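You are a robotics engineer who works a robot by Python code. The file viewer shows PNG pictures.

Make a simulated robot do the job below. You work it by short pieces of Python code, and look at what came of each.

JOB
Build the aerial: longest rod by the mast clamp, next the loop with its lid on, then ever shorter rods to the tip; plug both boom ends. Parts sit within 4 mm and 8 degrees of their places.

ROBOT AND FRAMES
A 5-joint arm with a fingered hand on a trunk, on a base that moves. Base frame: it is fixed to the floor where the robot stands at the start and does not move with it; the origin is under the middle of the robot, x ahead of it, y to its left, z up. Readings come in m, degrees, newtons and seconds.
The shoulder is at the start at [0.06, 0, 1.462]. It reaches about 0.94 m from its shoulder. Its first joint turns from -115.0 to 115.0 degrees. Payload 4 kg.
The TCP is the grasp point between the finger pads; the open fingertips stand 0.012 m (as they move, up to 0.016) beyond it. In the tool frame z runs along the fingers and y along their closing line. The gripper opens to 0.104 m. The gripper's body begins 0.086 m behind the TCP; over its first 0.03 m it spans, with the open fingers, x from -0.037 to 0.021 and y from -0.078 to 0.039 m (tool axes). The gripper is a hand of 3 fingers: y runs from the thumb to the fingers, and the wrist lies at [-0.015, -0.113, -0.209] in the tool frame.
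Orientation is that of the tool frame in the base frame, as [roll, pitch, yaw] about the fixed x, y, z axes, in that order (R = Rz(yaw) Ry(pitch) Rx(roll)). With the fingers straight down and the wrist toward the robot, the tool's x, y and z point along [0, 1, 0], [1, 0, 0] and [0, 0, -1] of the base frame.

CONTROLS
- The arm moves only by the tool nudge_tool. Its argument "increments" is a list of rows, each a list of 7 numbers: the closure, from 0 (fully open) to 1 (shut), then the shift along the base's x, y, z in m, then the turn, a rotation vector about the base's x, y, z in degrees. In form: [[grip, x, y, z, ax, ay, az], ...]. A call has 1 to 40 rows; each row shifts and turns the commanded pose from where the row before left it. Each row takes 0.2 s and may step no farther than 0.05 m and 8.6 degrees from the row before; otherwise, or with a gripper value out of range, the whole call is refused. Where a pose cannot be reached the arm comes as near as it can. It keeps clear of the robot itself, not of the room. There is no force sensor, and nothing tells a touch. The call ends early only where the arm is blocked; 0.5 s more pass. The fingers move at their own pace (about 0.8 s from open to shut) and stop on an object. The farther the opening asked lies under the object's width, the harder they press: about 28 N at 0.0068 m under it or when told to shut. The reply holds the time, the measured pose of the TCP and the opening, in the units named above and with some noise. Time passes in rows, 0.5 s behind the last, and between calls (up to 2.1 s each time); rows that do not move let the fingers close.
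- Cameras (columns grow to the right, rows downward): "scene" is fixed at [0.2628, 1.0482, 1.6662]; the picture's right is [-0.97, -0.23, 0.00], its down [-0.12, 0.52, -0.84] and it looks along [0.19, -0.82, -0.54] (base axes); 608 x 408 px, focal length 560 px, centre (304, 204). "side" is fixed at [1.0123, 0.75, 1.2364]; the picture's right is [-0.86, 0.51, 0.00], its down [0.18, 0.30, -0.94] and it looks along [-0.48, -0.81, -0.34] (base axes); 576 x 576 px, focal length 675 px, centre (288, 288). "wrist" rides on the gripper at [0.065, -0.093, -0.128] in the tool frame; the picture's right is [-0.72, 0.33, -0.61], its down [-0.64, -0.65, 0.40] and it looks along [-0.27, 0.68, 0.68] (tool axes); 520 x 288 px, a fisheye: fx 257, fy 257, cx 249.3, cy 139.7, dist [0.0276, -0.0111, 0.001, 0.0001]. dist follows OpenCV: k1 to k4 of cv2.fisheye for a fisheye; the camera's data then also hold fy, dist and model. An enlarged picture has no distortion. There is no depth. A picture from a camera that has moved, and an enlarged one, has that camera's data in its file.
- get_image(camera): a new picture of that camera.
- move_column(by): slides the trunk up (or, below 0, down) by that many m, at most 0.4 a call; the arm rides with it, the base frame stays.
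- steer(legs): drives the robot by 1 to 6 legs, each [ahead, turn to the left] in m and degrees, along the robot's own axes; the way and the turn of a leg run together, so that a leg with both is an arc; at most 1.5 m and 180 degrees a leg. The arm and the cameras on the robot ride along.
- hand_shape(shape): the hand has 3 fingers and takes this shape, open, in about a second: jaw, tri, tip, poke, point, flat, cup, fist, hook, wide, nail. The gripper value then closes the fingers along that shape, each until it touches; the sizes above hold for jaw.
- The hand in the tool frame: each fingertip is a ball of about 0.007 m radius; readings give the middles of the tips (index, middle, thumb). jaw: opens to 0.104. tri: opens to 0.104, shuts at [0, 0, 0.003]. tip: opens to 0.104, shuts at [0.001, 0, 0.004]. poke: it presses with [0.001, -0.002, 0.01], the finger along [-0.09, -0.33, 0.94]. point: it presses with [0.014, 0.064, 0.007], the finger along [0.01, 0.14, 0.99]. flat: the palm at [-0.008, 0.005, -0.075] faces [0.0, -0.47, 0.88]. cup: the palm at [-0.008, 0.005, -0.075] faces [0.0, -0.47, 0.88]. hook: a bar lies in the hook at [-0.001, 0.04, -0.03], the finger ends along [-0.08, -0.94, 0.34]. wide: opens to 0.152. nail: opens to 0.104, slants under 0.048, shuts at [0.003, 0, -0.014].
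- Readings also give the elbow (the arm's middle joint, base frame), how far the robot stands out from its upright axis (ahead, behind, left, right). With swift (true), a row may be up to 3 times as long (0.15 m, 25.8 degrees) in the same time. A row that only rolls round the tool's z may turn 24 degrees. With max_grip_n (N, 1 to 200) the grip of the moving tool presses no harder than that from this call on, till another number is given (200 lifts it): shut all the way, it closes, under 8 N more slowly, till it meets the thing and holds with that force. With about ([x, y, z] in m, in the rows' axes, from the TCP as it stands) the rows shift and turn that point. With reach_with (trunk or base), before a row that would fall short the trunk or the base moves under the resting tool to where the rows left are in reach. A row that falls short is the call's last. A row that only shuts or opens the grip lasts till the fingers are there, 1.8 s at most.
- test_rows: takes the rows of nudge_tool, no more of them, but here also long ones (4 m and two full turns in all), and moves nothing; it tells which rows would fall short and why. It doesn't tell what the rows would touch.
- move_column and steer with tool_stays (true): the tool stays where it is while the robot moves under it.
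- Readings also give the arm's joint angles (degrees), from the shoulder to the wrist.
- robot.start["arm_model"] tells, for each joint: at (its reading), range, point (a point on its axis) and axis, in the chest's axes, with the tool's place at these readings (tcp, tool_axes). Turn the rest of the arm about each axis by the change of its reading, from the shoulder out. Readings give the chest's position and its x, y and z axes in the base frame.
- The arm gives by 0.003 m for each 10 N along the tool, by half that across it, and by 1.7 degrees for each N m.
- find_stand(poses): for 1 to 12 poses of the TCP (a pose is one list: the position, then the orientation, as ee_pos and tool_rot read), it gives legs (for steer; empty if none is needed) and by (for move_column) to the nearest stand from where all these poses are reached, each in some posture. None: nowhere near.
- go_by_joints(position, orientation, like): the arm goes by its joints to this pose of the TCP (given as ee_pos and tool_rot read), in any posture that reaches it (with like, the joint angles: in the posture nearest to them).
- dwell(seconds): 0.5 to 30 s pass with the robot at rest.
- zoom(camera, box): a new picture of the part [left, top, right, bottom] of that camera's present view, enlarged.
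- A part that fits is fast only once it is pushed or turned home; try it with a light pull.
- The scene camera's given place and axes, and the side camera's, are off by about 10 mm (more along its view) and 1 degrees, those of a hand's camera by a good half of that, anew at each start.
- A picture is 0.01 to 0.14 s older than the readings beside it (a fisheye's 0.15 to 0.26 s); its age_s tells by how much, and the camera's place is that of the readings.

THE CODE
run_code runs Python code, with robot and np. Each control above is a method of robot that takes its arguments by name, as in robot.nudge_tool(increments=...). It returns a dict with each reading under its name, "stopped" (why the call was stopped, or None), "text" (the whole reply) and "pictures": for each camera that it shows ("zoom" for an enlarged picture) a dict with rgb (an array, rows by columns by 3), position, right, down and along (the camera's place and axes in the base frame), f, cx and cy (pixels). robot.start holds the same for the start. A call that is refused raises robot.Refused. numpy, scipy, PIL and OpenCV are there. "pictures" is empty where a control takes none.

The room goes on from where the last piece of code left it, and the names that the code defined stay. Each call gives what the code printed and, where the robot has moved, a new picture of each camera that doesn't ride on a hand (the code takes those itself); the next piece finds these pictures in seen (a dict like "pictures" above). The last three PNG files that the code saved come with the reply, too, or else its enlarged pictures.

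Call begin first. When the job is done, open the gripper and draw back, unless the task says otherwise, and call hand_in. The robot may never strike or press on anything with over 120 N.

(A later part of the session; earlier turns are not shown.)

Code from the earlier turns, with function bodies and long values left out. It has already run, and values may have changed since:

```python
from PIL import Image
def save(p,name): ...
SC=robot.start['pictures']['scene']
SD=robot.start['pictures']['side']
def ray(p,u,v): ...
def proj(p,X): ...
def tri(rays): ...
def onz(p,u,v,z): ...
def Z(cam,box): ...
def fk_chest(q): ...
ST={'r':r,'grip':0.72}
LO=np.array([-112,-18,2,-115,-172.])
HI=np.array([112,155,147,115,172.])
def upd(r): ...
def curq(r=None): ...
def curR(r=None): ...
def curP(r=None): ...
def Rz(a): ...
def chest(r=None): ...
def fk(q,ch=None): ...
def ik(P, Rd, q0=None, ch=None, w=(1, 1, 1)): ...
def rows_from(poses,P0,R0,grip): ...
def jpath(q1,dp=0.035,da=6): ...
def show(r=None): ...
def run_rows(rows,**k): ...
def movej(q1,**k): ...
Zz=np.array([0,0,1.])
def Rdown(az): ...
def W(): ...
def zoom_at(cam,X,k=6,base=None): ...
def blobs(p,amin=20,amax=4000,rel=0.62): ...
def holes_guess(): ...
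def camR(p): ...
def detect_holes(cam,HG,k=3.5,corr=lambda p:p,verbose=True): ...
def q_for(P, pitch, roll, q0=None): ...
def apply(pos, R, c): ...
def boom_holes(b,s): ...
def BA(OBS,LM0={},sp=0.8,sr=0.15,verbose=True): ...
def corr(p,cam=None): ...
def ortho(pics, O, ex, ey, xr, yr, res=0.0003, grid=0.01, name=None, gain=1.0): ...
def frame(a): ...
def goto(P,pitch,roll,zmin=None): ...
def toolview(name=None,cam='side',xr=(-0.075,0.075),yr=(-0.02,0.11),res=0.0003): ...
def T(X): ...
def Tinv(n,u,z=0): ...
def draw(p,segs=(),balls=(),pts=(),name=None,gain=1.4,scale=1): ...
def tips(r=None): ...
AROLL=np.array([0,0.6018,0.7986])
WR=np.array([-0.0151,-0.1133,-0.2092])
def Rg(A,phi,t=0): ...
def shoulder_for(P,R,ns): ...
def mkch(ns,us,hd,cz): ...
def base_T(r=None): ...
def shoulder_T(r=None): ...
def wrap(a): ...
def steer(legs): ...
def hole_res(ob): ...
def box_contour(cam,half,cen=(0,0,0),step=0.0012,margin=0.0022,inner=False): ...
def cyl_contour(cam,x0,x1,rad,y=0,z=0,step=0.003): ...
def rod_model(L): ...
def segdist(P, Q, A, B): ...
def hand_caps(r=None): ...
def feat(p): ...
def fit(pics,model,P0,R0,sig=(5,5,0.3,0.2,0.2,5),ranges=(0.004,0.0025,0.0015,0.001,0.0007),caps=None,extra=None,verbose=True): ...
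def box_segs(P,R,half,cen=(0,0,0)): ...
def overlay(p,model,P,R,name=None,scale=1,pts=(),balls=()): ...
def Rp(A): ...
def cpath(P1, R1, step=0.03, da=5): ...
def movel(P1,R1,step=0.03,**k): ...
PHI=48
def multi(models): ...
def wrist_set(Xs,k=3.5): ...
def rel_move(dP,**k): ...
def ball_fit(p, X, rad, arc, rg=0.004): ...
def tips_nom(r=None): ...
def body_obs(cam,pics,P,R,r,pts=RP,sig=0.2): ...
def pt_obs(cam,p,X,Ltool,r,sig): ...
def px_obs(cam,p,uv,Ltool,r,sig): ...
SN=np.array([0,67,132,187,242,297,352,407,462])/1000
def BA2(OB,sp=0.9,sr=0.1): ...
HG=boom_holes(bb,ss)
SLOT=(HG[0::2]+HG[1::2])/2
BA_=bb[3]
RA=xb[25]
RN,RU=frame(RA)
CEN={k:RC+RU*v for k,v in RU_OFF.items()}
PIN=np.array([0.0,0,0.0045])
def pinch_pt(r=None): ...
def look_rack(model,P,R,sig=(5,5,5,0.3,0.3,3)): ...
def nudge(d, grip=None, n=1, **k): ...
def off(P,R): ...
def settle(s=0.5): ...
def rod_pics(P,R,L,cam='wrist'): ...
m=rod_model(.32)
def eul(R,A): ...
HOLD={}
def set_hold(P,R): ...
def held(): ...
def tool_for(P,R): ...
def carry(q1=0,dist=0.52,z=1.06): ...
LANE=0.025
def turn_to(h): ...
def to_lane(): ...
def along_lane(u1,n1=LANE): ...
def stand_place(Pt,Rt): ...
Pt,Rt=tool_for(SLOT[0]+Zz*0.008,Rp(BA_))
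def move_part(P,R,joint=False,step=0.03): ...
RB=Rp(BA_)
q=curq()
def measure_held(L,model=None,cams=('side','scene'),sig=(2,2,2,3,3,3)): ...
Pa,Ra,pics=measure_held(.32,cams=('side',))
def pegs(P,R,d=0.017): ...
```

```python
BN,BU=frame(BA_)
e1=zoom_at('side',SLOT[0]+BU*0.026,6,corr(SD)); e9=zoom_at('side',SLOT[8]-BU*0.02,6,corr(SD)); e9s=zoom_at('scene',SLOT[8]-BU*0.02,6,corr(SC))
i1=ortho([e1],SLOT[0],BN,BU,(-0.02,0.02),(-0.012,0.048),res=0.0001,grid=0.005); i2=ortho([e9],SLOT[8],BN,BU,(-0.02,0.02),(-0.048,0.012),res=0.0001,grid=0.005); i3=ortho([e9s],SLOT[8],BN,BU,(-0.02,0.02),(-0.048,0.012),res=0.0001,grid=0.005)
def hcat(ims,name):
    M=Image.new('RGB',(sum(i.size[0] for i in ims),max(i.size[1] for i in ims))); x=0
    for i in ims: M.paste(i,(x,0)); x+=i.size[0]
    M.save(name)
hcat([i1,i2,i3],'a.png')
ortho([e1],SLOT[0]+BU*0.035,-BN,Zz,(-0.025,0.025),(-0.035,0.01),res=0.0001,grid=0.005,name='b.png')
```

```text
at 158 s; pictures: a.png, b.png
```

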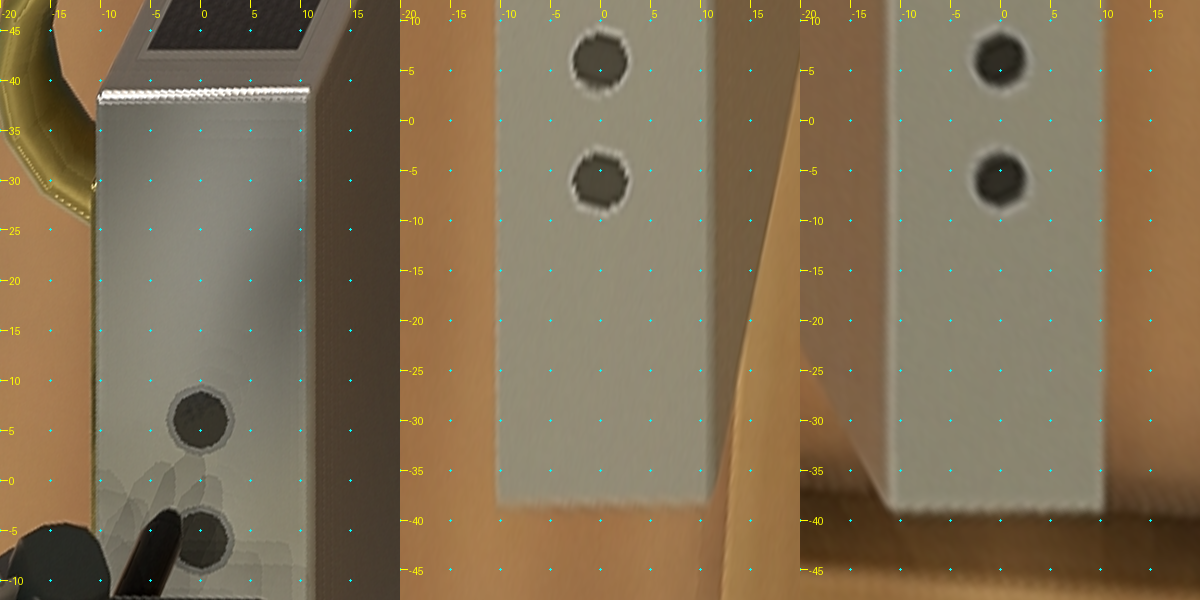

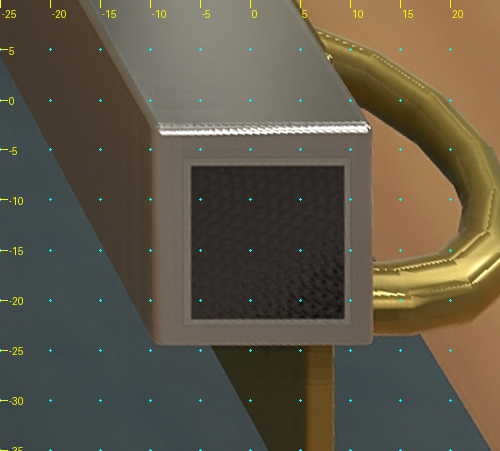

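```python
FILLED={}
def circle_contour(c,rad,n=16):
    t=np.linspace(0,2*np.pi,n,endpoint=False); Nv=np.stack([np.cos(t),np.sin(t),0*t],1)
    return list(c+rad*Nv),list(np.stack([-np.sin(t),np.cos(t),0*t],1)),list(Nv)
def boom_model(cam):
    # origin at slot 1 on the top face
    P,D,Nv=box_contour(cam,(0.011,0.2705,0.011),(0,-0.231,-0.0112),step=0.003); K=[3]*len(P)
    for i,s in enumerate(SN):
        if i in FILLED:
            a,b,c,k=FILLED[i](cam-[0,-s,0.0078]); P+=list(a+[0,-s,0.0078]);D+=list(b);Nv+=list(c);K+=list(k)
        else:
            for e in(-.006,.006):
                a,b,c=circle_contour(np.array([0,-s+e,0]),0.0028);P+=a;D+=b;Nv+=c;K+=[0]*len(a)
    return np.array(P),np.array(D),np.array(Nv),np.array(K)
def shift(p,d): p=dict(corr(p)); p['position']=p['position']+d; return p
def reg_wrist(X,L=0,extra=()):
    w=corr(W()); pics=[]
    for s in (0.035,-0.06,-0.13):
        Y=X+BU*s; Y[2]=SLOT[0,2]; u,v=proj(w,Y)
        if 0<u<520 and 0<v<288: pics.append(zoom_at('wrist',Y,5,w))
    caps=hand_caps()
    if L:
        P,R=held(); caps+=[(P-R[:,0]*0.008,P+R[:,0]*0.008,0.017 if L!=.27 else 0.034),(P-R[:,0]*0.06,P+R[:,0]*0.06,0.007)]
    P,R=fit(pics,boom_model,SLOT[0],RB,sig=(1.2,1.2,1.2,0.03,0.03,0.03),ranges=(0.0025,0.0015,0.001,0.0007),caps=caps)
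    d=SLOT[0]-P+(RB-R)@(RB.T@(X-SLOT[0])); print('wrist shift',(T(d)*1000).round(2)); ST['regpics']=(pics,P,R); return d
def peg_contour(cam,y,z0=-0.0088,z1=-0.0145,rad=0.002):
    v=np.array([cam[0],cam[1]-y,0]);v/=np.linalg.norm(v);w=np.array([-v[1],v[0],0]);P=[];D=[];Nv=[]
    for sg in(-1,1):
        for z in np.linspace(z0,z1,10): P.append(np.array([0,y,z])+sg*rad*w);D.append(Zz);Nv.append(sg*w)
    return P,D,Nv
def with_peg(mod,dz=0):
    def m(cam):
        P,D,Nv,K=mod(cam)
        el=np.arctan2(cam[2],np.hypot(cam[0],cam[1]))
        if np.degrees(el)<40:
            a,b,c=peg_contour(cam,0.006,-0.008+dz-0.0065*np.tan(el)-0.0005,-0.0145+dz); P=np.r_[P,a];D=np.r_[D,b];Nv=np.r_[Nv,c];K=np.r_[K,[0]*len(a)]
        return P,D,Nv,K
    return m
def measure_at_boom(L,model=None,sig=(2,2,2,3,3,3),cams=('side',)):
    m=model or with_peg(rod_model(L)); P,R=held(); d=reg_wrist(P,L)
    pics={'wrist':[shift(p,d) for p in rod_pics(P,R,L)]}
    for c in cams: pics[c]=rod_pics(P,R,L,c)
    Pa,Ra=fit(sum(pics.values(),[]),m,P+d,R,sig=sig,caps=hand_caps()); print('held',T(Pa),eul(Ra,BA_),'pinch',(off(Pa-d,Ra)*1000).round(1))
    set_hold(Pa-d,Ra); ST['m']=m
    return Pa,Ra,pics
Pa,Ra,pics=measure_at_boom(.32); m=ST['m']
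print('peg tips vs holes',[(T(x-h)*1000).round(1) for x,h in zip(pegs(Pa,Ra),HG[:2])])
overlay(pics['wrist'][0],m,Pa,Ra,'a.png',scale=1.3,pts=HG[:4]); overlay(pics['side'][1],m,Pa,Ra,'b.png',scale=1.3,pts=list(HG[:4])+pegs(Pa,Ra))
rp,P_,R_=ST['regpics']; hcat([overlay(p,boom_model,P_,R_) for p in rp],'c.png')
```

```text
fit dx [ 1.14  0.72  0.35  0.01  0.   -0.02] n 314 inl 284 med 0.103
wrist shift [-1.14 -0.71 -0.35]
fit dx [ 0.3  -0.46 -0.5   0.81 -0.08  0.1 ] n 359 inl 292 med 0.121
held [0.5833 0.5147 0.914 ] [ 2.86 -0.91  0.56] pinch [-5.9 -1.   0.8]
peg tips vs holes [array([ 0.5, -1.9,  4.8]), array([ 0.7, -1.8,  4.2])]
at 158 s; pictures: a.png, b.png, c.png
```

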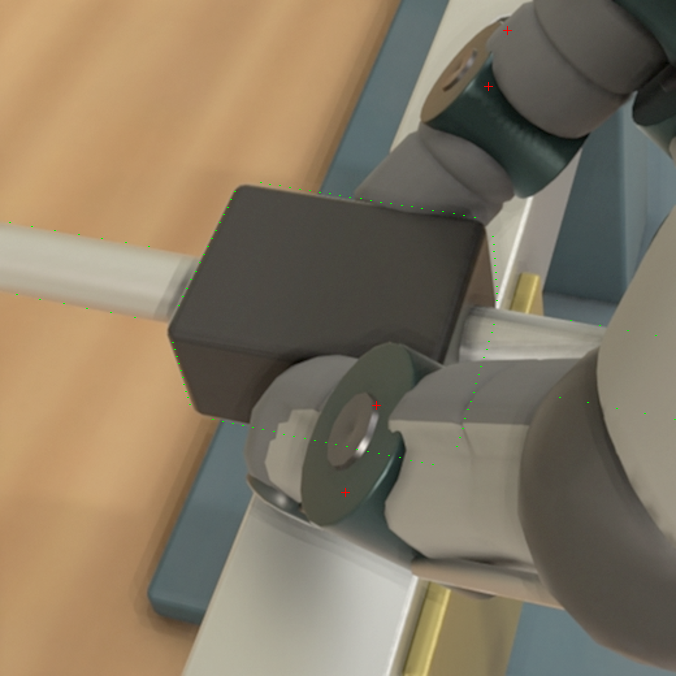

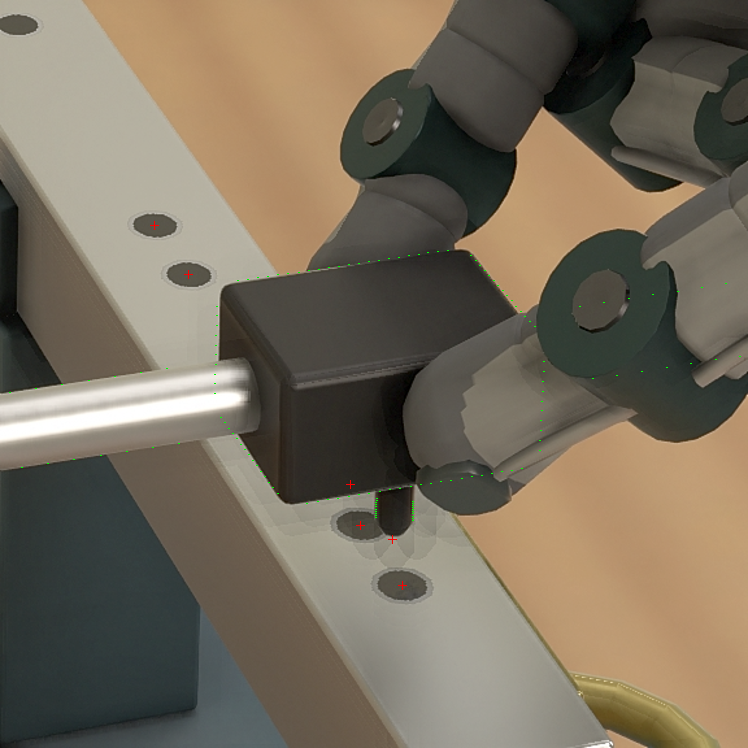

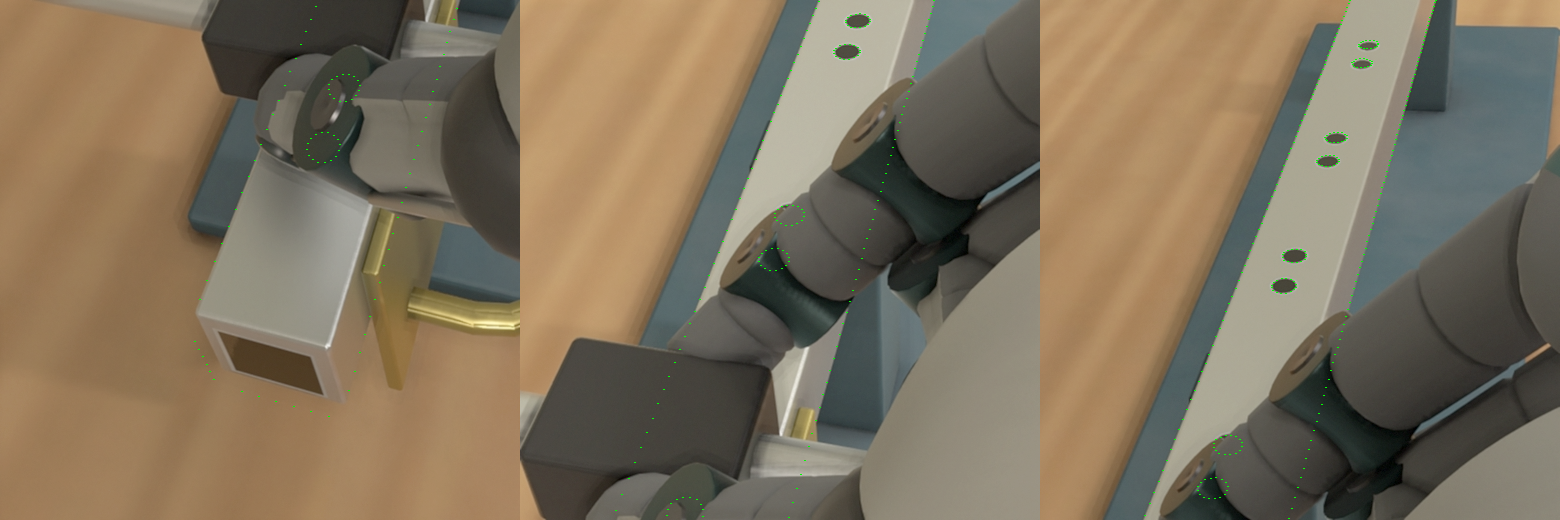

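```python
def boom_model(cam):
    P,D,Nv=box_contour(cam,(0.011,0.27,0.011),(0,-0.232,-0.0113),step=0.002); K=[3]*len(P)
    for i,s in enumerate(SN):
        if i in FILLED:
            a,b,c,k=FILLED[i](cam-[0,-s,0.0077]); P+=list(a+[0,-s,0.0077]);D+=list(b);Nv+=list(c);K+=list(k)
        else:
            for e in(-.006,.006):
                a,b,c=circle_contour(np.array([0,-s+e,0]),0.0028);P+=a;D+=b;Nv+=c;K+=[0]*len(a)
    return np.array(P),np.array(D),np.array(Nv),np.array(K)
Pa,Ra,pics=measure_at_boom(.32)
def peg_err(P,R,i,dz=0): return np.mean([T(x-h) for x,h in zip(pegs(P,R,0.017+dz),HG[2*i:2*i+2])],0)
e=peg_err(Pa,Ra,0); print(e*1000)
rp,P_,R_=ST['regpics']; hcat([overlay(p,boom_model,P_,R_) for p in rp],'c.png')
nudge(Tinv(-e[0],-e[1],0.002-e[2]),n=2); settle(0.8); show()
Pa,Ra,pics=measure_at_boom(.32); print(peg_err(Pa,Ra,0)*1000)
overlay(pics['side'][1],m,Pa,Ra,'b.png',scale=1.3,pts=list(HG[:4])+pegs(Pa,Ra))
```

```text
fit dx [ 1.38 -0.38 -0.25  0.01  0.01 -0.02] n 426 inl 391 med 0.139
wrist shift [-1.38  0.39  0.25]
fit dx [ 0.29 -0.4  -0.55 -1.46 -0.56  0.4 ] n 348 inl 300 med 0.126
held [0.5834 0.5155 0.9141] [ 1.4  -1.48  0.95] pinch [-6.1 -0.5  1.4]
[ 0.835  -1.5383  4.5583]
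t 159.8 stop None P [0.6846, 0.3569, 0.915] rot [179.8, -46.9, -16.0] gap 0.0146 q [-42.5  58.1  78.2 -13.4  60.5] base [0.3034, 1.0776, -104.8] cz 1.1302
fit dx [ 0.73 -0.02  0.23  0.01  0.01 -0.  ] n 449 inl 403 med 0.103
wrist shift [-0.73  0.02 -0.23]
fit dx [ 0.    0.1   1.01  2.35  1.93 -2.8 ] n 366 inl 303 med 0.075
held [0.5828 0.5169 0.9115] [ 3.91  0.37 -1.71] pinch [-6.1 -0.9  0.2]
[-0.3049  0.6689  2.0535]
at 160 s; pictures: scene, side, c.png, b.png
```

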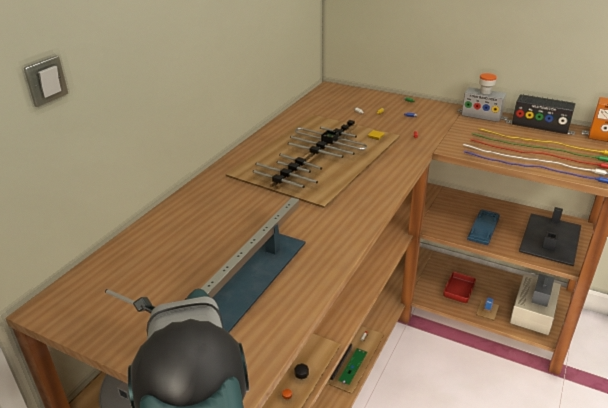

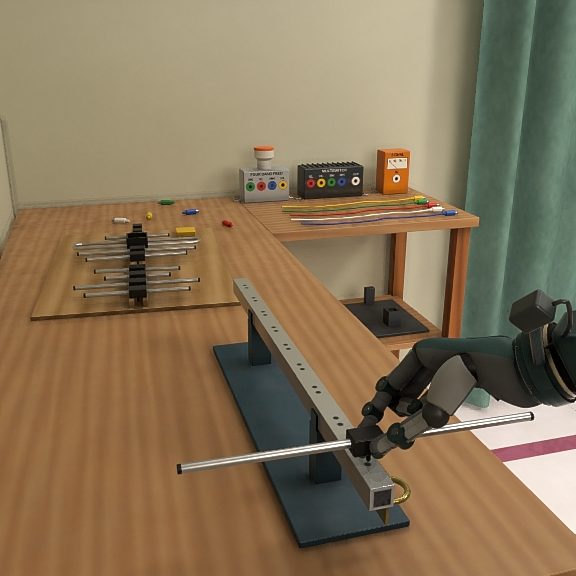

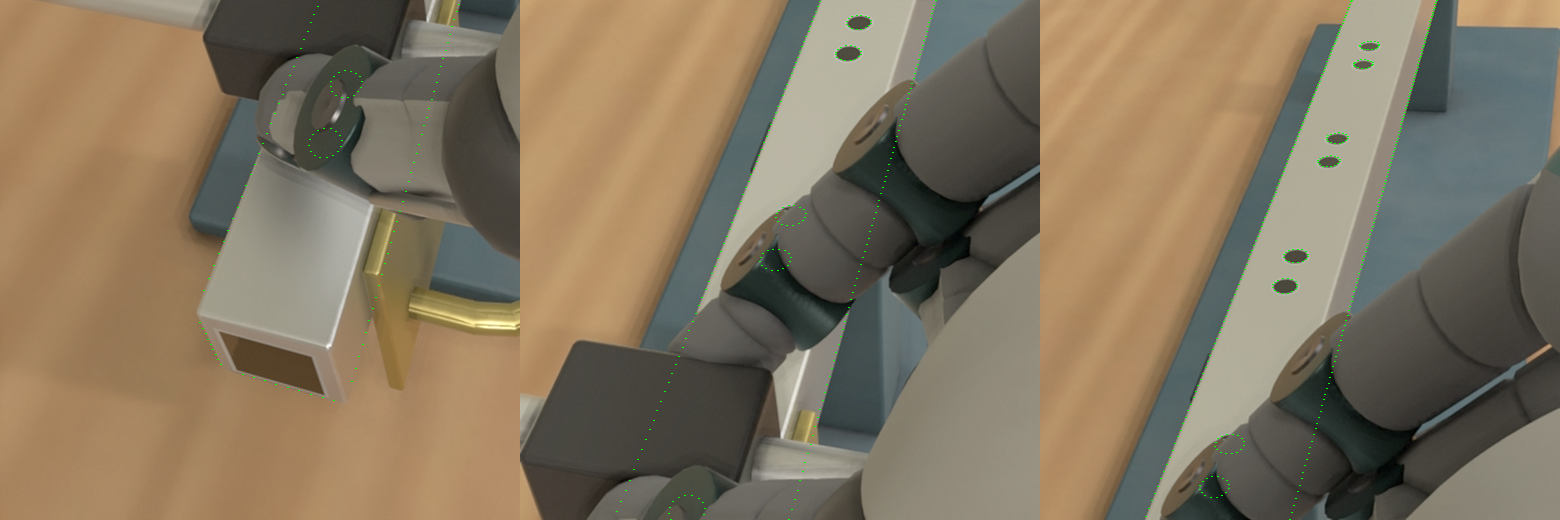

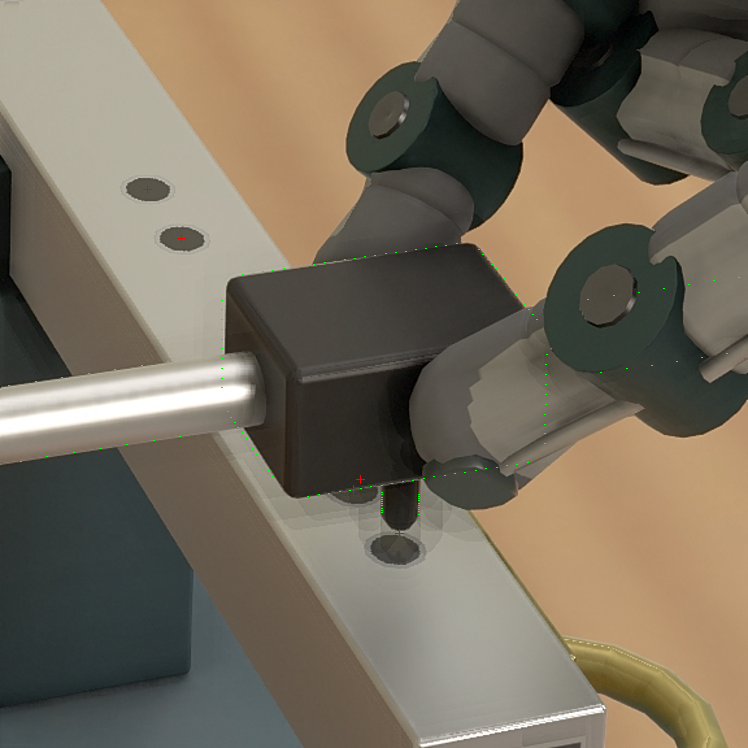

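```python
nudge(Tinv(0.0004,-0.0003,-0.006),n=4); settle(0.8); show()
Pa,Ra,pics=measure_at_boom(.32,model=rod_model(.32)); print(peg_err(Pa,Ra,0)*1000)
overlay(pics['side'][1],m,Pa,Ra,'b.png',scale=1.3)
```

```text
t 161.6 stop None P [0.6856, 0.3564, 0.9106] rot [179.8, -46.9, -16.0] gap 0.0149 q [-42.5  59.   77.5 -13.4  60.5] base [0.3034, 1.0776, -104.8] cz 1.1302
fit dx [ 0.41  0.23  0.02  0.    0.01 -0.  ] n 467 inl 432 med 0.131
wrist shift [-0.41 -0.23 -0.02]
fit dx [-0.19 -0.11 -0.83 -1.19 -0.1   0.6 ] n 346 inl 283 med 0.083
held [0.584  0.5164 0.9065] [ 2.72  0.23 -1.12] pinch [-5.9 -0.8  1. ]
[ 0.9357 -0.2277 -2.9898]
at 162 s; pictures: scene, side, b.png
```

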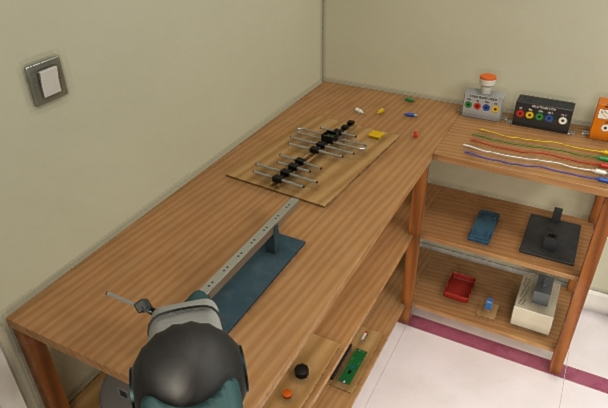

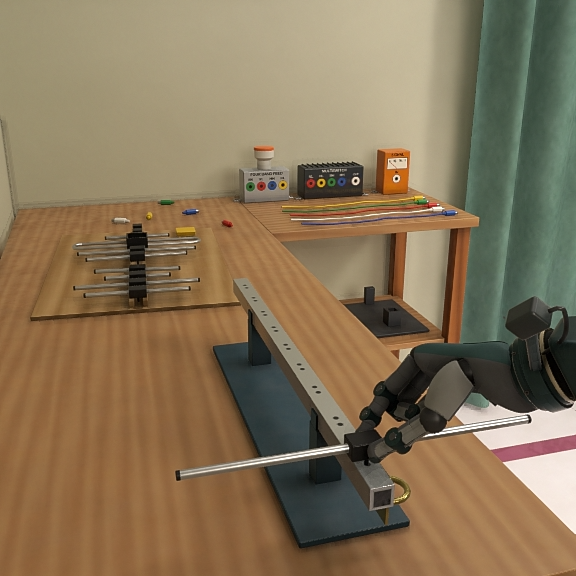

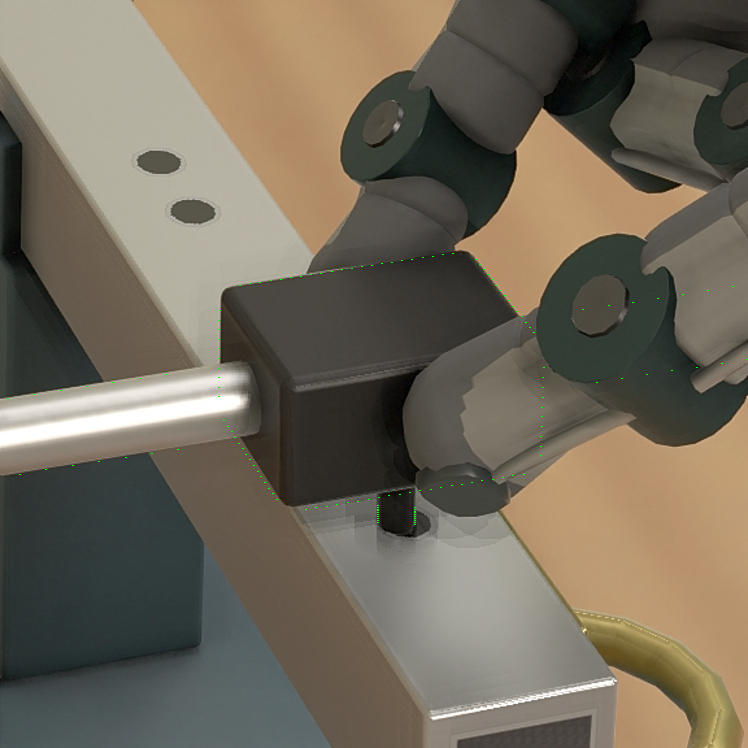

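```python
for dz,dn in ((-0.004,-0.0008),(-0.003,0)):
    nudge(Tinv(dn,0,dz),n=3); settle(0.8); show()
    Pa,Ra,pics=measure_at_boom(.32,model=rod_model(.32)); print(peg_err(Pa,Ra,0)*1000)
overlay(pics['side'][1],m,Pa,Ra,'b.png',scale=1.3)
```

```text
t 163.3 stop None P [0.686, 0.3569, 0.9051] rot [179.7, -46.8, -15.8] gap 0.0148 q [-42.4  59.4  77.5 -14.   60.4] base [0.3034, 1.0776, -104.8] cz 1.1302
fit dx [-0.44 -0.38  1.24 -0.    0.01 -0.  ] n 495 inl 478 med 0.127
wrist shift [ 0.44  0.38 -1.24]
fit dx [-2.24 -0.88  2.1   0.82  0.86 -0.63] n 350 inl 301 med 0.075
held [0.5828 0.5167 0.9018] [ 3.47  1.22 -1.57] pinch [-3.7  0.  -1.1]
[-0.4868  0.2774 -7.641 ]
t 165.6 stop None P [0.6856, 0.3579, 0.9043] rot [-179.8, -46.7, -16.4] gap 0.0149 q [-42.4  59.7  77.2 -13.7  60.5] base [0.3034, 1.0776, -104.8] cz 1.1302
fit dx [ 0.74 -0.72  0.84  0.    0.01  0.  ] n 514 inl 485 med 0.095
wrist shift [-0.74  0.72 -0.84]
fit dx [ 1.63 -1.25 -1.26  0.04 -0.94  1.54] n 352 inl 293 med 0.087
held [0.5826 0.5166 0.9   ] [ 3.88  0.28 -0.32] pinch [-5.3  1.4  0.2]
[-0.4925  0.369  -9.4197]
at 166 s; pictures: scene, side, b.png
```

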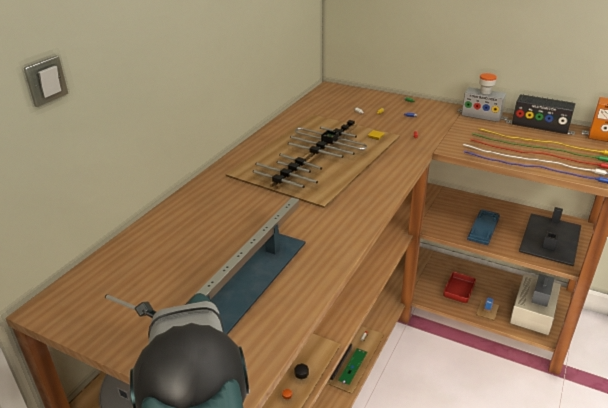

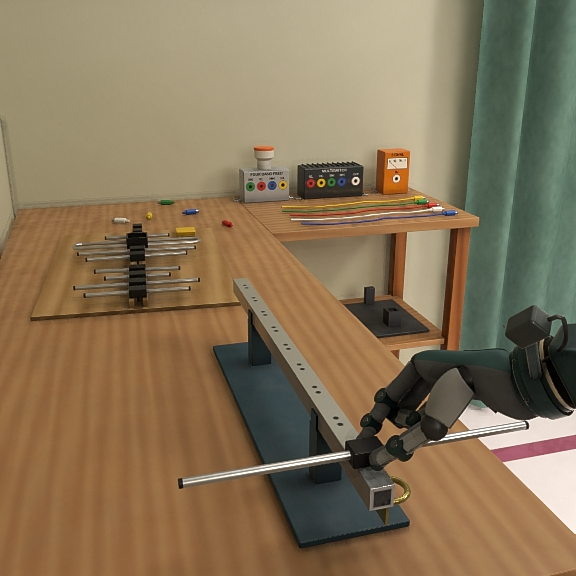

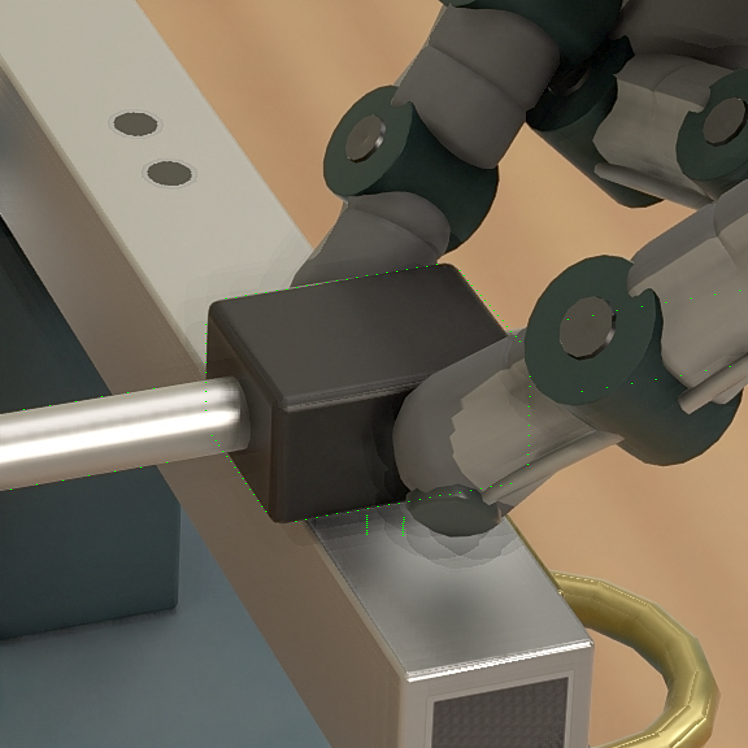

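```python
def side_view(X,name=None,k=6):
    z=zoom_at('side',X,k,corr(SD)); return draw(z,name=name),z
nudge([0,0,-0.002],n=2); settle(0.5); show(); ia,za=side_view(SLOT[0]+Zz*0.008)
nudge([0,0,0.003],n=2); settle(0.5); show()
r=upd(robot.nudge_tool(increments=[[1.0,0,0,0,0,0,0]],max_grip_n=3)); settle(0.5); show()
nudge([0,0,0.004],n=4); settle(0.8); show(); ib,zb=side_view(SLOT[0]+Zz*0.008)
hcat([ia,ib],'a.png')
```

```text
t 166.5 stop None P [0.6855, 0.3579, 0.904] rot [-179.9, -46.8, -16.3] gap 0.0149 q [-42.4  59.8  77.2 -13.8  60.5] base [0.3034, 1.0776, -104.8] cz 1.1307
t 167.6 stop None P [0.6855, 0.3579, 0.9044] rot [-179.8, -46.7, -16.4] gap 0.0149 q [-42.4  59.6  77.3 -13.6  60.5] base [0.3034, 1.0776, -104.8] cz 1.1307
t 168.8 stop None P [0.6849, 0.3563, 0.9041] rot [-179.8, -46.6, -16.2] gap 0.0173 q [-42.5  59.6  77.2 -13.5  60.5] base [0.3034, 1.0776, -104.8] cz 1.1307
t 170.9 stop None P [0.6857, 0.3576, 0.9062] rot [-179.7, -46.7, -16.4] gap 0.0155 q [-42.5  59.2  77.5 -13.3  60.6] base [0.3034, 1.0776, -104.8] cz 1.1297
at 171 s; pictures: scene, side, a.png
```

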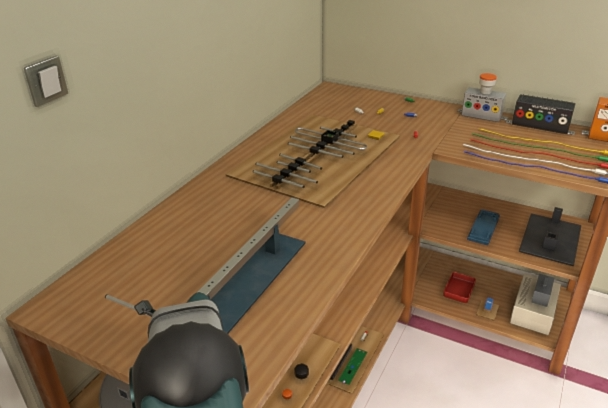

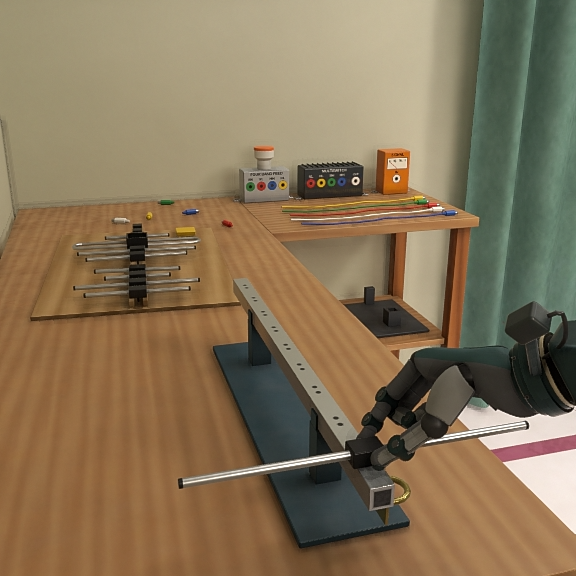

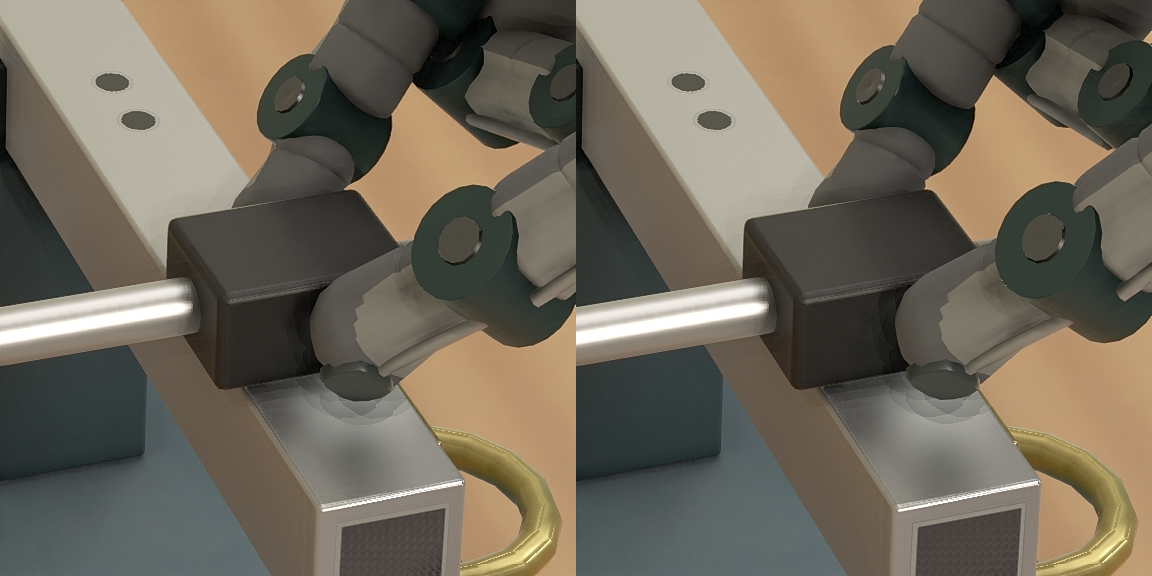

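```python
nudge([0,0,0.003],n=3); settle(0.8); show(); ia,za=side_view(SLOT[0]+Zz*0.008)
ST['grip']=0.70; r=upd(robot.nudge_tool(increments=[[0.70,0,0,0,0,0,0]]*2)); show()
nudge([0,0,0.05],n=4); settle(0.8); show(); ib,zb=side_view(SLOT[0]+Zz*0.008)
hcat([ia,ib],'a.png')
def check_slot(i,L,model=None,cams=('side',),dz=0.0077):
    m=model or rod_model(L); P=SLOT[i]+Zz*dz; pics=[]
    for c in cams: pics+=rod_pics(P,RB,L,c)
    Pa,Ra=fit(pics,m,P,RB,sig=(1,1,1,2,2,2),ranges=(0.002,0.0012,0.0008,0.0006),caps=hand_caps()); print('slot',i+1,'off',(T(Pa-P)*1000).round(2),eul(Ra,BA_)); return Pa,Ra,pics
Pa,Ra,pp=check_slot(0,.32); overlay(pp[1],rod_model(.32),SLOT[0]+Zz*0.0077,RB,'b.png',scale=1.3)
```

```text
t 172.6 stop None P [0.6838, 0.3563, 0.9097] rot [-179.7, -46.7, -16.4] gap 0.015 q [-42.5  58.7  77.8 -13.2  60.6] base [0.3034, 1.0776, -104.8] cz 1.1297
t 174.0 stop None P [0.6839, 0.3583, 0.911] rot [-179.7, -46.7, -16.5] gap 0.0313 q [-42.5  58.7  77.9 -13.2  60.6] base [0.3034, 1.0776, -104.8] cz 1.1297
t 176.2 stop None P [0.6839, 0.3579, 0.9597] rot [-179.6, -46.7, -16.5] gap 0.0313 q [-42.4  53.1  79.4  -9.1  60.5] base [0.3034, 1.0776, -104.8] cz 1.1297
fit dx [-0.09 -0.66 -0.08  3.11  0.21 -0.24] n 205 inl 158 med 0.099
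slot 1 off [-0.09 -0.66 -0.08] [ 3.11  0.22 -0.24]
at 176 s; pictures: scene, side, a.png, b.png
```

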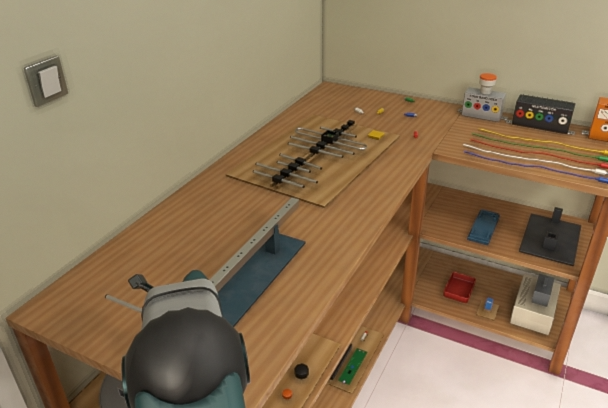

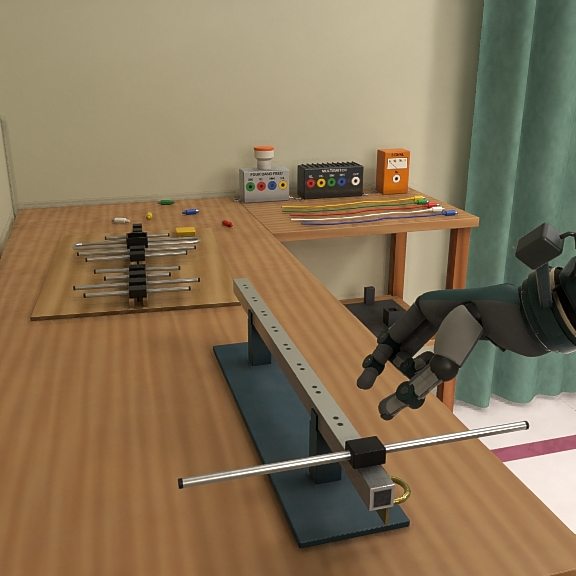

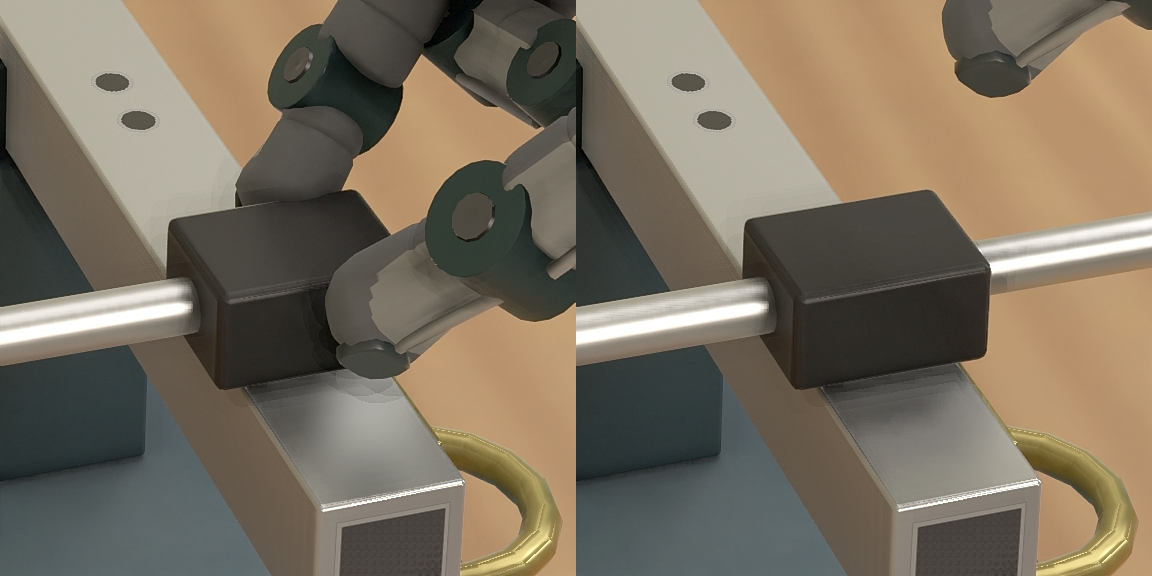

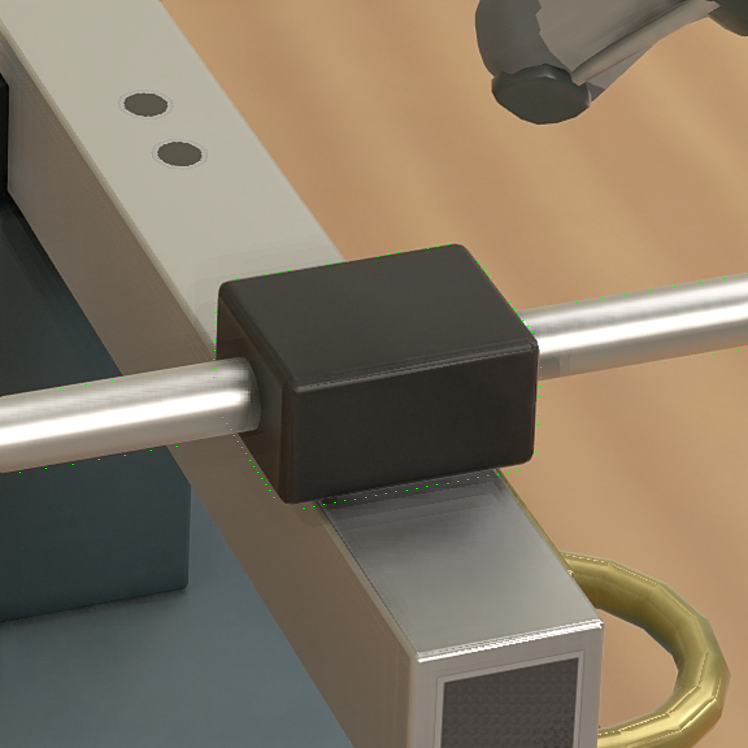

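```python
def box_contour(cam,half,cen=(0,0,0),step=0.0012,margin=0.0022,ins=0.00042):
    half=np.array(half);cen=np.array(cen,float);P=[];D=[];Nv=[]
    for ax in range(3):
        a,b=[i for i in range(3) if i!=ax]
        for sa in(-1,1):
            for sb in(-1,1):
                fa=sa*(cam[a]-cen[a])>half[a]; fb=sb*(cam[b]-cen[b])>half[b]
                if fa==fb: continue
                for t in np.arange(-half[ax]+margin,half[ax]-margin+1e-6,step):
                    p=np.zeros(3);p[ax]=t;p[a]=sa*(half[a]-ins);p[b]=sb*(half[b]-ins);d=np.zeros(3);d[ax]=1;n=np.zeros(3);n[a]=sa;n[b]=sb
                    P.append(p+cen);D.append(d);Nv.append(n)
    return P,D,Nv
FILLED[0]=rod_model(.32)
def stand_pick(Pt,Rt,ns=0.14):
    s,d=shoulder_for(Pt,Rt,ns); print('want shoulder',s,d)
    along_lane(s[1]); turn_to(0)
    steer([[ns-shoulder_T()[0],0]]); print('shoulder',shoulder_T())
nudge([0,0,0.06],n=3)
carry()
stand_pick(CEN[8]+Zz*0.012,Rg(RA,PHI))
Lb=CEN[8]-Zz*0.008
zd=zoom_at('side',CEN[8],6,corr(SD)); ia=ortho([zd],Lb+RU*0.021,-RN,Zz,(-0.04,0.04),(-0.005,0.05),res=0.00015,grid=0.005,gain=1.6)
zd=zoom_at('scene',SLOT[0],6,corr(SC)); ib=ortho([zd],SLOT[0]-BN*0.015,-BU,Zz,(-0.04,0.04),(-0.025,0.03),res=0.00015,grid=0.005,gain=1.6)
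hcat([ia,ib],'a.png')
Pa,Ra,pp=check_slot(0,.32,cams=('side','scene'))
```

```text
t 182.9 stop None P [0.195, 0.5122, 1.0621] rot [-179.7, -46.9, -59.0] gap 0.0313 q [  0.    8.9 135.7 -21.4  60.8] base [0.3034, 1.0776, -104.8] cz 1.131
want shoulder [0.14  0.155] 0.6326891187578694
steer [[0.0, 0.411]] -> [  0.0243   1.1251 -89.87  ] None t 183.6
steer [[0.97, 0.0]] -> [  0.042    0.1361 -87.97  ] None t 188.8
steer [[0.0, 87.97]] -> [0.0416 0.1362 0.73  ] None t 193.0
steer [[0.038, 0.0]] -> [0.0807 0.1371 0.93  ] None t 194.1
shoulder [0.1407 0.1381 1.1296]
fit dx [-0.05 -0.16  0.25  1.15  0.1  -0.05] n 709 inl 641 med 0.079
slot 1 off [-0.05 -0.16  0.25] [ 1.15  0.1  -0.05]
at 194 s; pictures: scene, side, a.png
```

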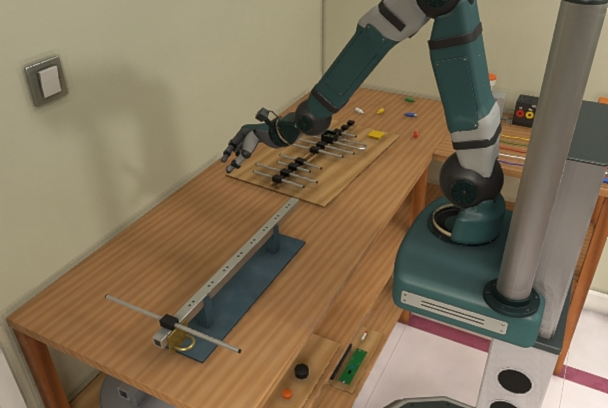

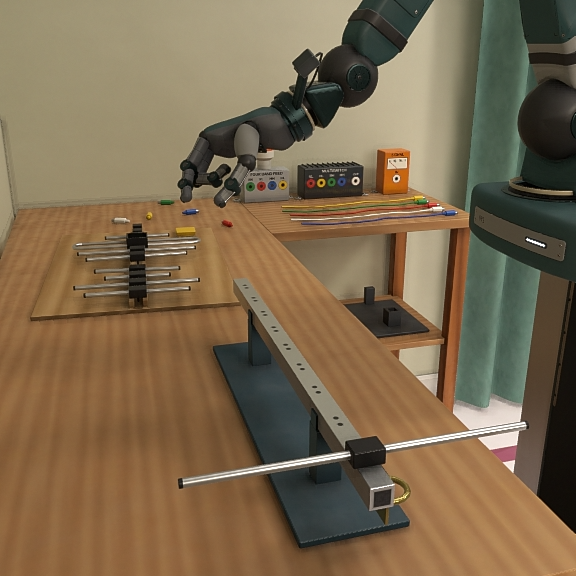

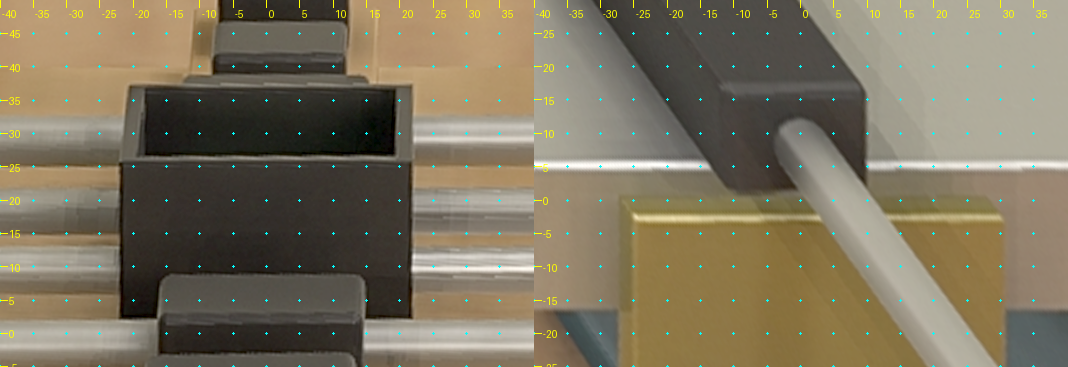

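```python
from scipy.optimize import brentq
def phi_for(P,A,t=0):
    sh=Tinv(*shoulder_T())
    def f(phi):
        R=Rg(A,phi,t); w=P-R@PIN+R@WR-sh; a=R@AROLL; return w[0]*a[1]-w[1]*a[0]
    return brentq(f,20,85)
def loop_model(cam):
    P,D,Nv=box_contour(cam,(0.022,0.022,0.013),(0,0,0.005),ins=0.0001); K=[0]*len(P)
    for y in(-0.0155,0.0155):
        for x0,x1 in((-0.11,-0.036),(0.036,0.11)):
            a,b,c=cyl_contour(cam,x0,x1,0.0035,y=y);P+=a;D+=b;Nv+=c;K+=[1]*len(a)
    return np.array(P),np.array(D),np.array(Nv),np.array(K)
def setgrip(g,**k):
    ST['grip']=g; return upd(robot.nudge_tool(increments=[[g,0,0,0,0,0,0]],**k))
def hover(X,R,joint=False):
    Pt=X-R@PIN
    if joint:
        q,e,eo=ik(Pt,R,q0=np.r_[48,60,70,-10,60]); assert e<0.001; ps=jpath(q); assert min(p[2] for p,_ in ps)>min(Pt[2],curP()[2])-0.012; movej(q)
    else: eo=movel(Pt+fk(curq())[0]-curP(),R)
    return eo
setgrip(0.525)
phi=phi_for(CEN[8]+Zz*0.01,RA); print(phi)
hover(CEN[8]+Zz*0.13,Rg(RA,phi),joint=True); print(hover(CEN[8]+Zz*0.04-RN*0.002,Rg(RA,phi))); settle(); show()
def look_part(model,P,R,L,sig=(3,3,0.6,0.2,0.2,3),cams=()):
    pics=rod_pics(P,R,L)
    for c in cams: pics+=rod_pics(P,R,L,c)
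    P,R=fit(pics,model,P,R,sig=sig,caps=hand_caps()); print('part',P,eul(R,RA),'pinch',(off(P,R)*1000).round(2),'tool y in part',(R.T@curR()[:,1]).round(3))
    return P,R,pics
P,R,pp=look_part(loop_model,CEN[8],Rp(RA),0.24)
hcat([overlay(p,loop_model,P,R) for p in pp[:3]],'a.png')
```

```text
49.30988657453877
[ 0.0548 -0.1084  0.1978]
t 201.5 stop None P [0.5636, -0.612, 0.8717] rot [-179.9, -49.1, -18.9] gap 0.0478 q [ 50.   69.4  64.4 -12.4  62.5] base [0.1104, 0.111, -13.5] cz 1.1306
fit dx [ 0.37 -2.08 -0.07 -0.13 -0.04 -0.27] n 310 inl 298 med 0.079
part [ 0.5715 -0.616   0.8277] [-0.13 -0.04 -0.27] pinch [-5.34  1.13 41.02] tool y in part [ 0.002 -1.    -0.003]
at 201 s; pictures: scene, side, a.png
```

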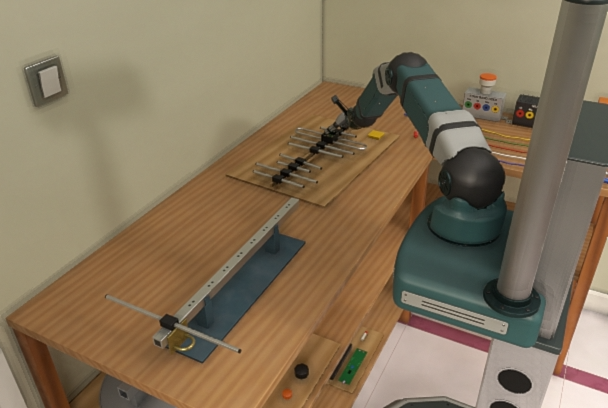

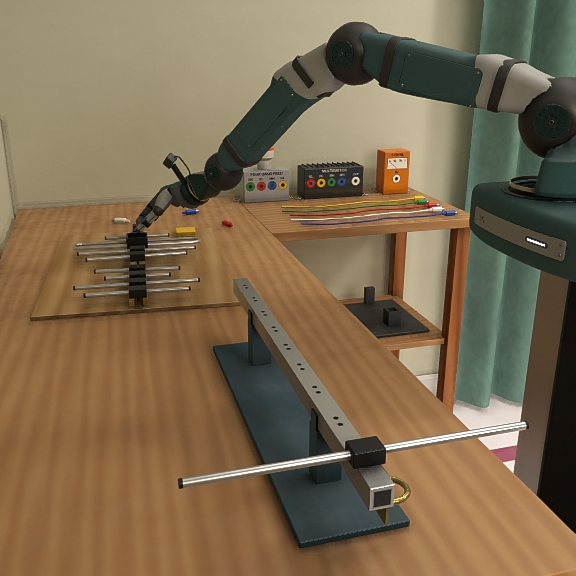

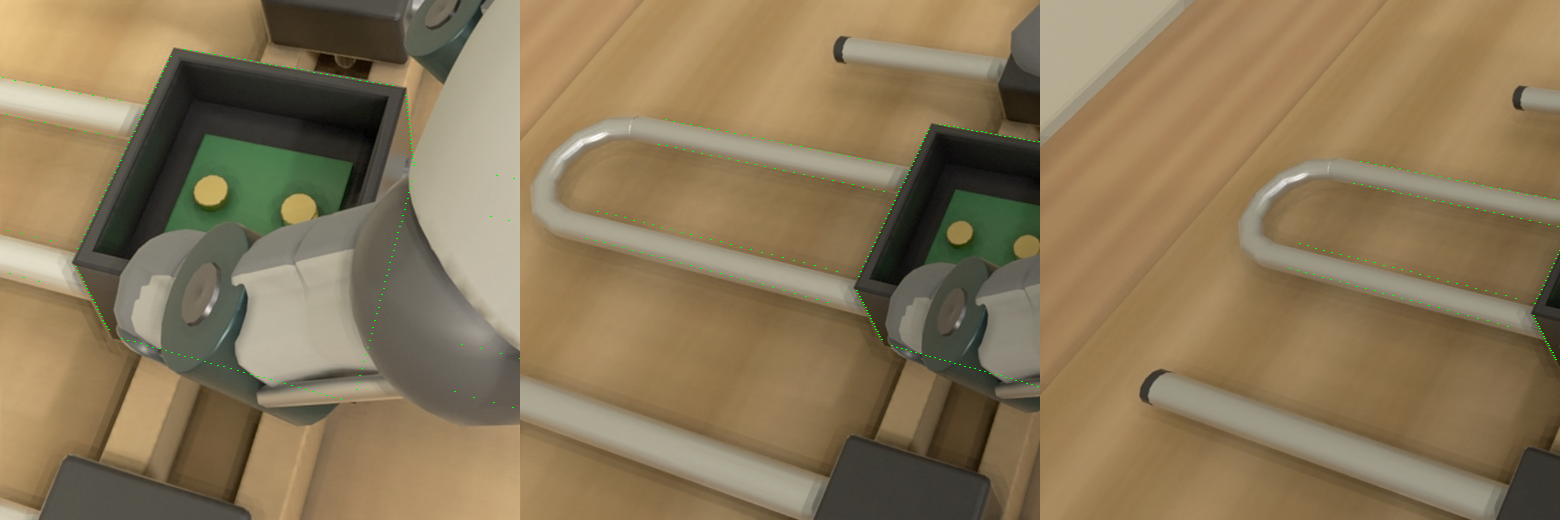

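```python
nudge(R@(np.array([-0.001,0,0.021])-off(P,R)),n=3); settle()
P,R,pp=look_part(loop_model,P,R,0.24)
nudge(R@(np.array([-0.001,0,0.010])-off(P,R)),n=3); settle()
P,R,pp=look_part(loop_model,P,R,0.24); ia=overlay(pp[0],loop_model,P,R)
setgrip(1.0,max_grip_n=18); settle(); show()
P,R,pp=look_part(loop_model,P,R,0.24,sig=(3,3,0.6,1,1,3)); set_hold(P,R)
nudge([0,0,0.03],n=6); nudge([0,0,0.06],n=4); settle(1.0); show()
Pa,Ra,pics=measure_held(0.24,model=loop_model); set_hold(Pa,Ra); print(eul(Ra,RA))
hcat([ia,overlay(pics['wrist'][0],loop_model,Pa,Ra),overlay(pics['side'][1],loop_model,Pa,Ra)],'a.png')
```

```text
fit dx [-0.7   2.39 -0.5  -0.05 -0.02  0.  ] n 306 inl 267 med 0.08
part [ 0.5716 -0.6135  0.8272] [-0.18 -0.05 -0.27] pinch [ 1.06 -1.8  20.13] tool y in part [ 0.005 -1.    -0.004]
fit dx [ 0.05 -0.56 -0.15 -0.03  0.    0.17] n 301 inl 283 med 0.042
part [ 0.5715 -0.614   0.8271] [-0.22 -0.05 -0.09] pinch [-2.27  1.26 10.59] tool y in part [ 0.002 -1.    -0.005]
t 206.0 stop None P [0.5666, -0.6111, 0.8405] rot [-179.9, -49.3, -18.7] gap 0.0376 q [ 49.7  73.7  61.4 -13.6  62.7] base [0.1104, 0.111, -13.5] cz 1.1306
fit dx [ 0.15  2.34  0.32 -2.68 -1.47  2.78] n 369 inl 312 med 0.099
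part [ 0.5724 -0.6119  0.8274] [-2.93 -1.44  2.73] pinch [-2.1  -1.51 10.16] tool y in part [-0.047 -0.998 -0.051]
t 209.8 stop None P [0.5673, -0.6119, 0.93] rot [180.0, -49.3, -18.6] gap 0.0365 q [49.8 62.5 67.5 -8.7 62.7] base [0.1104, 0.111, -13.5] cz 1.1306
fit dx [-0.45 -0.35  0.66  3.84  1.75 -3.22] n 2024 inl 1233 med 0.202
held [ 0.7072 -0.4509  0.9176] [ 0.87  0.25 -4.75] pinch [-1.9 -0.6  9.5]
[ 0.87  0.25 -0.49]
at 210 s; pictures: scene, side, a.png
```

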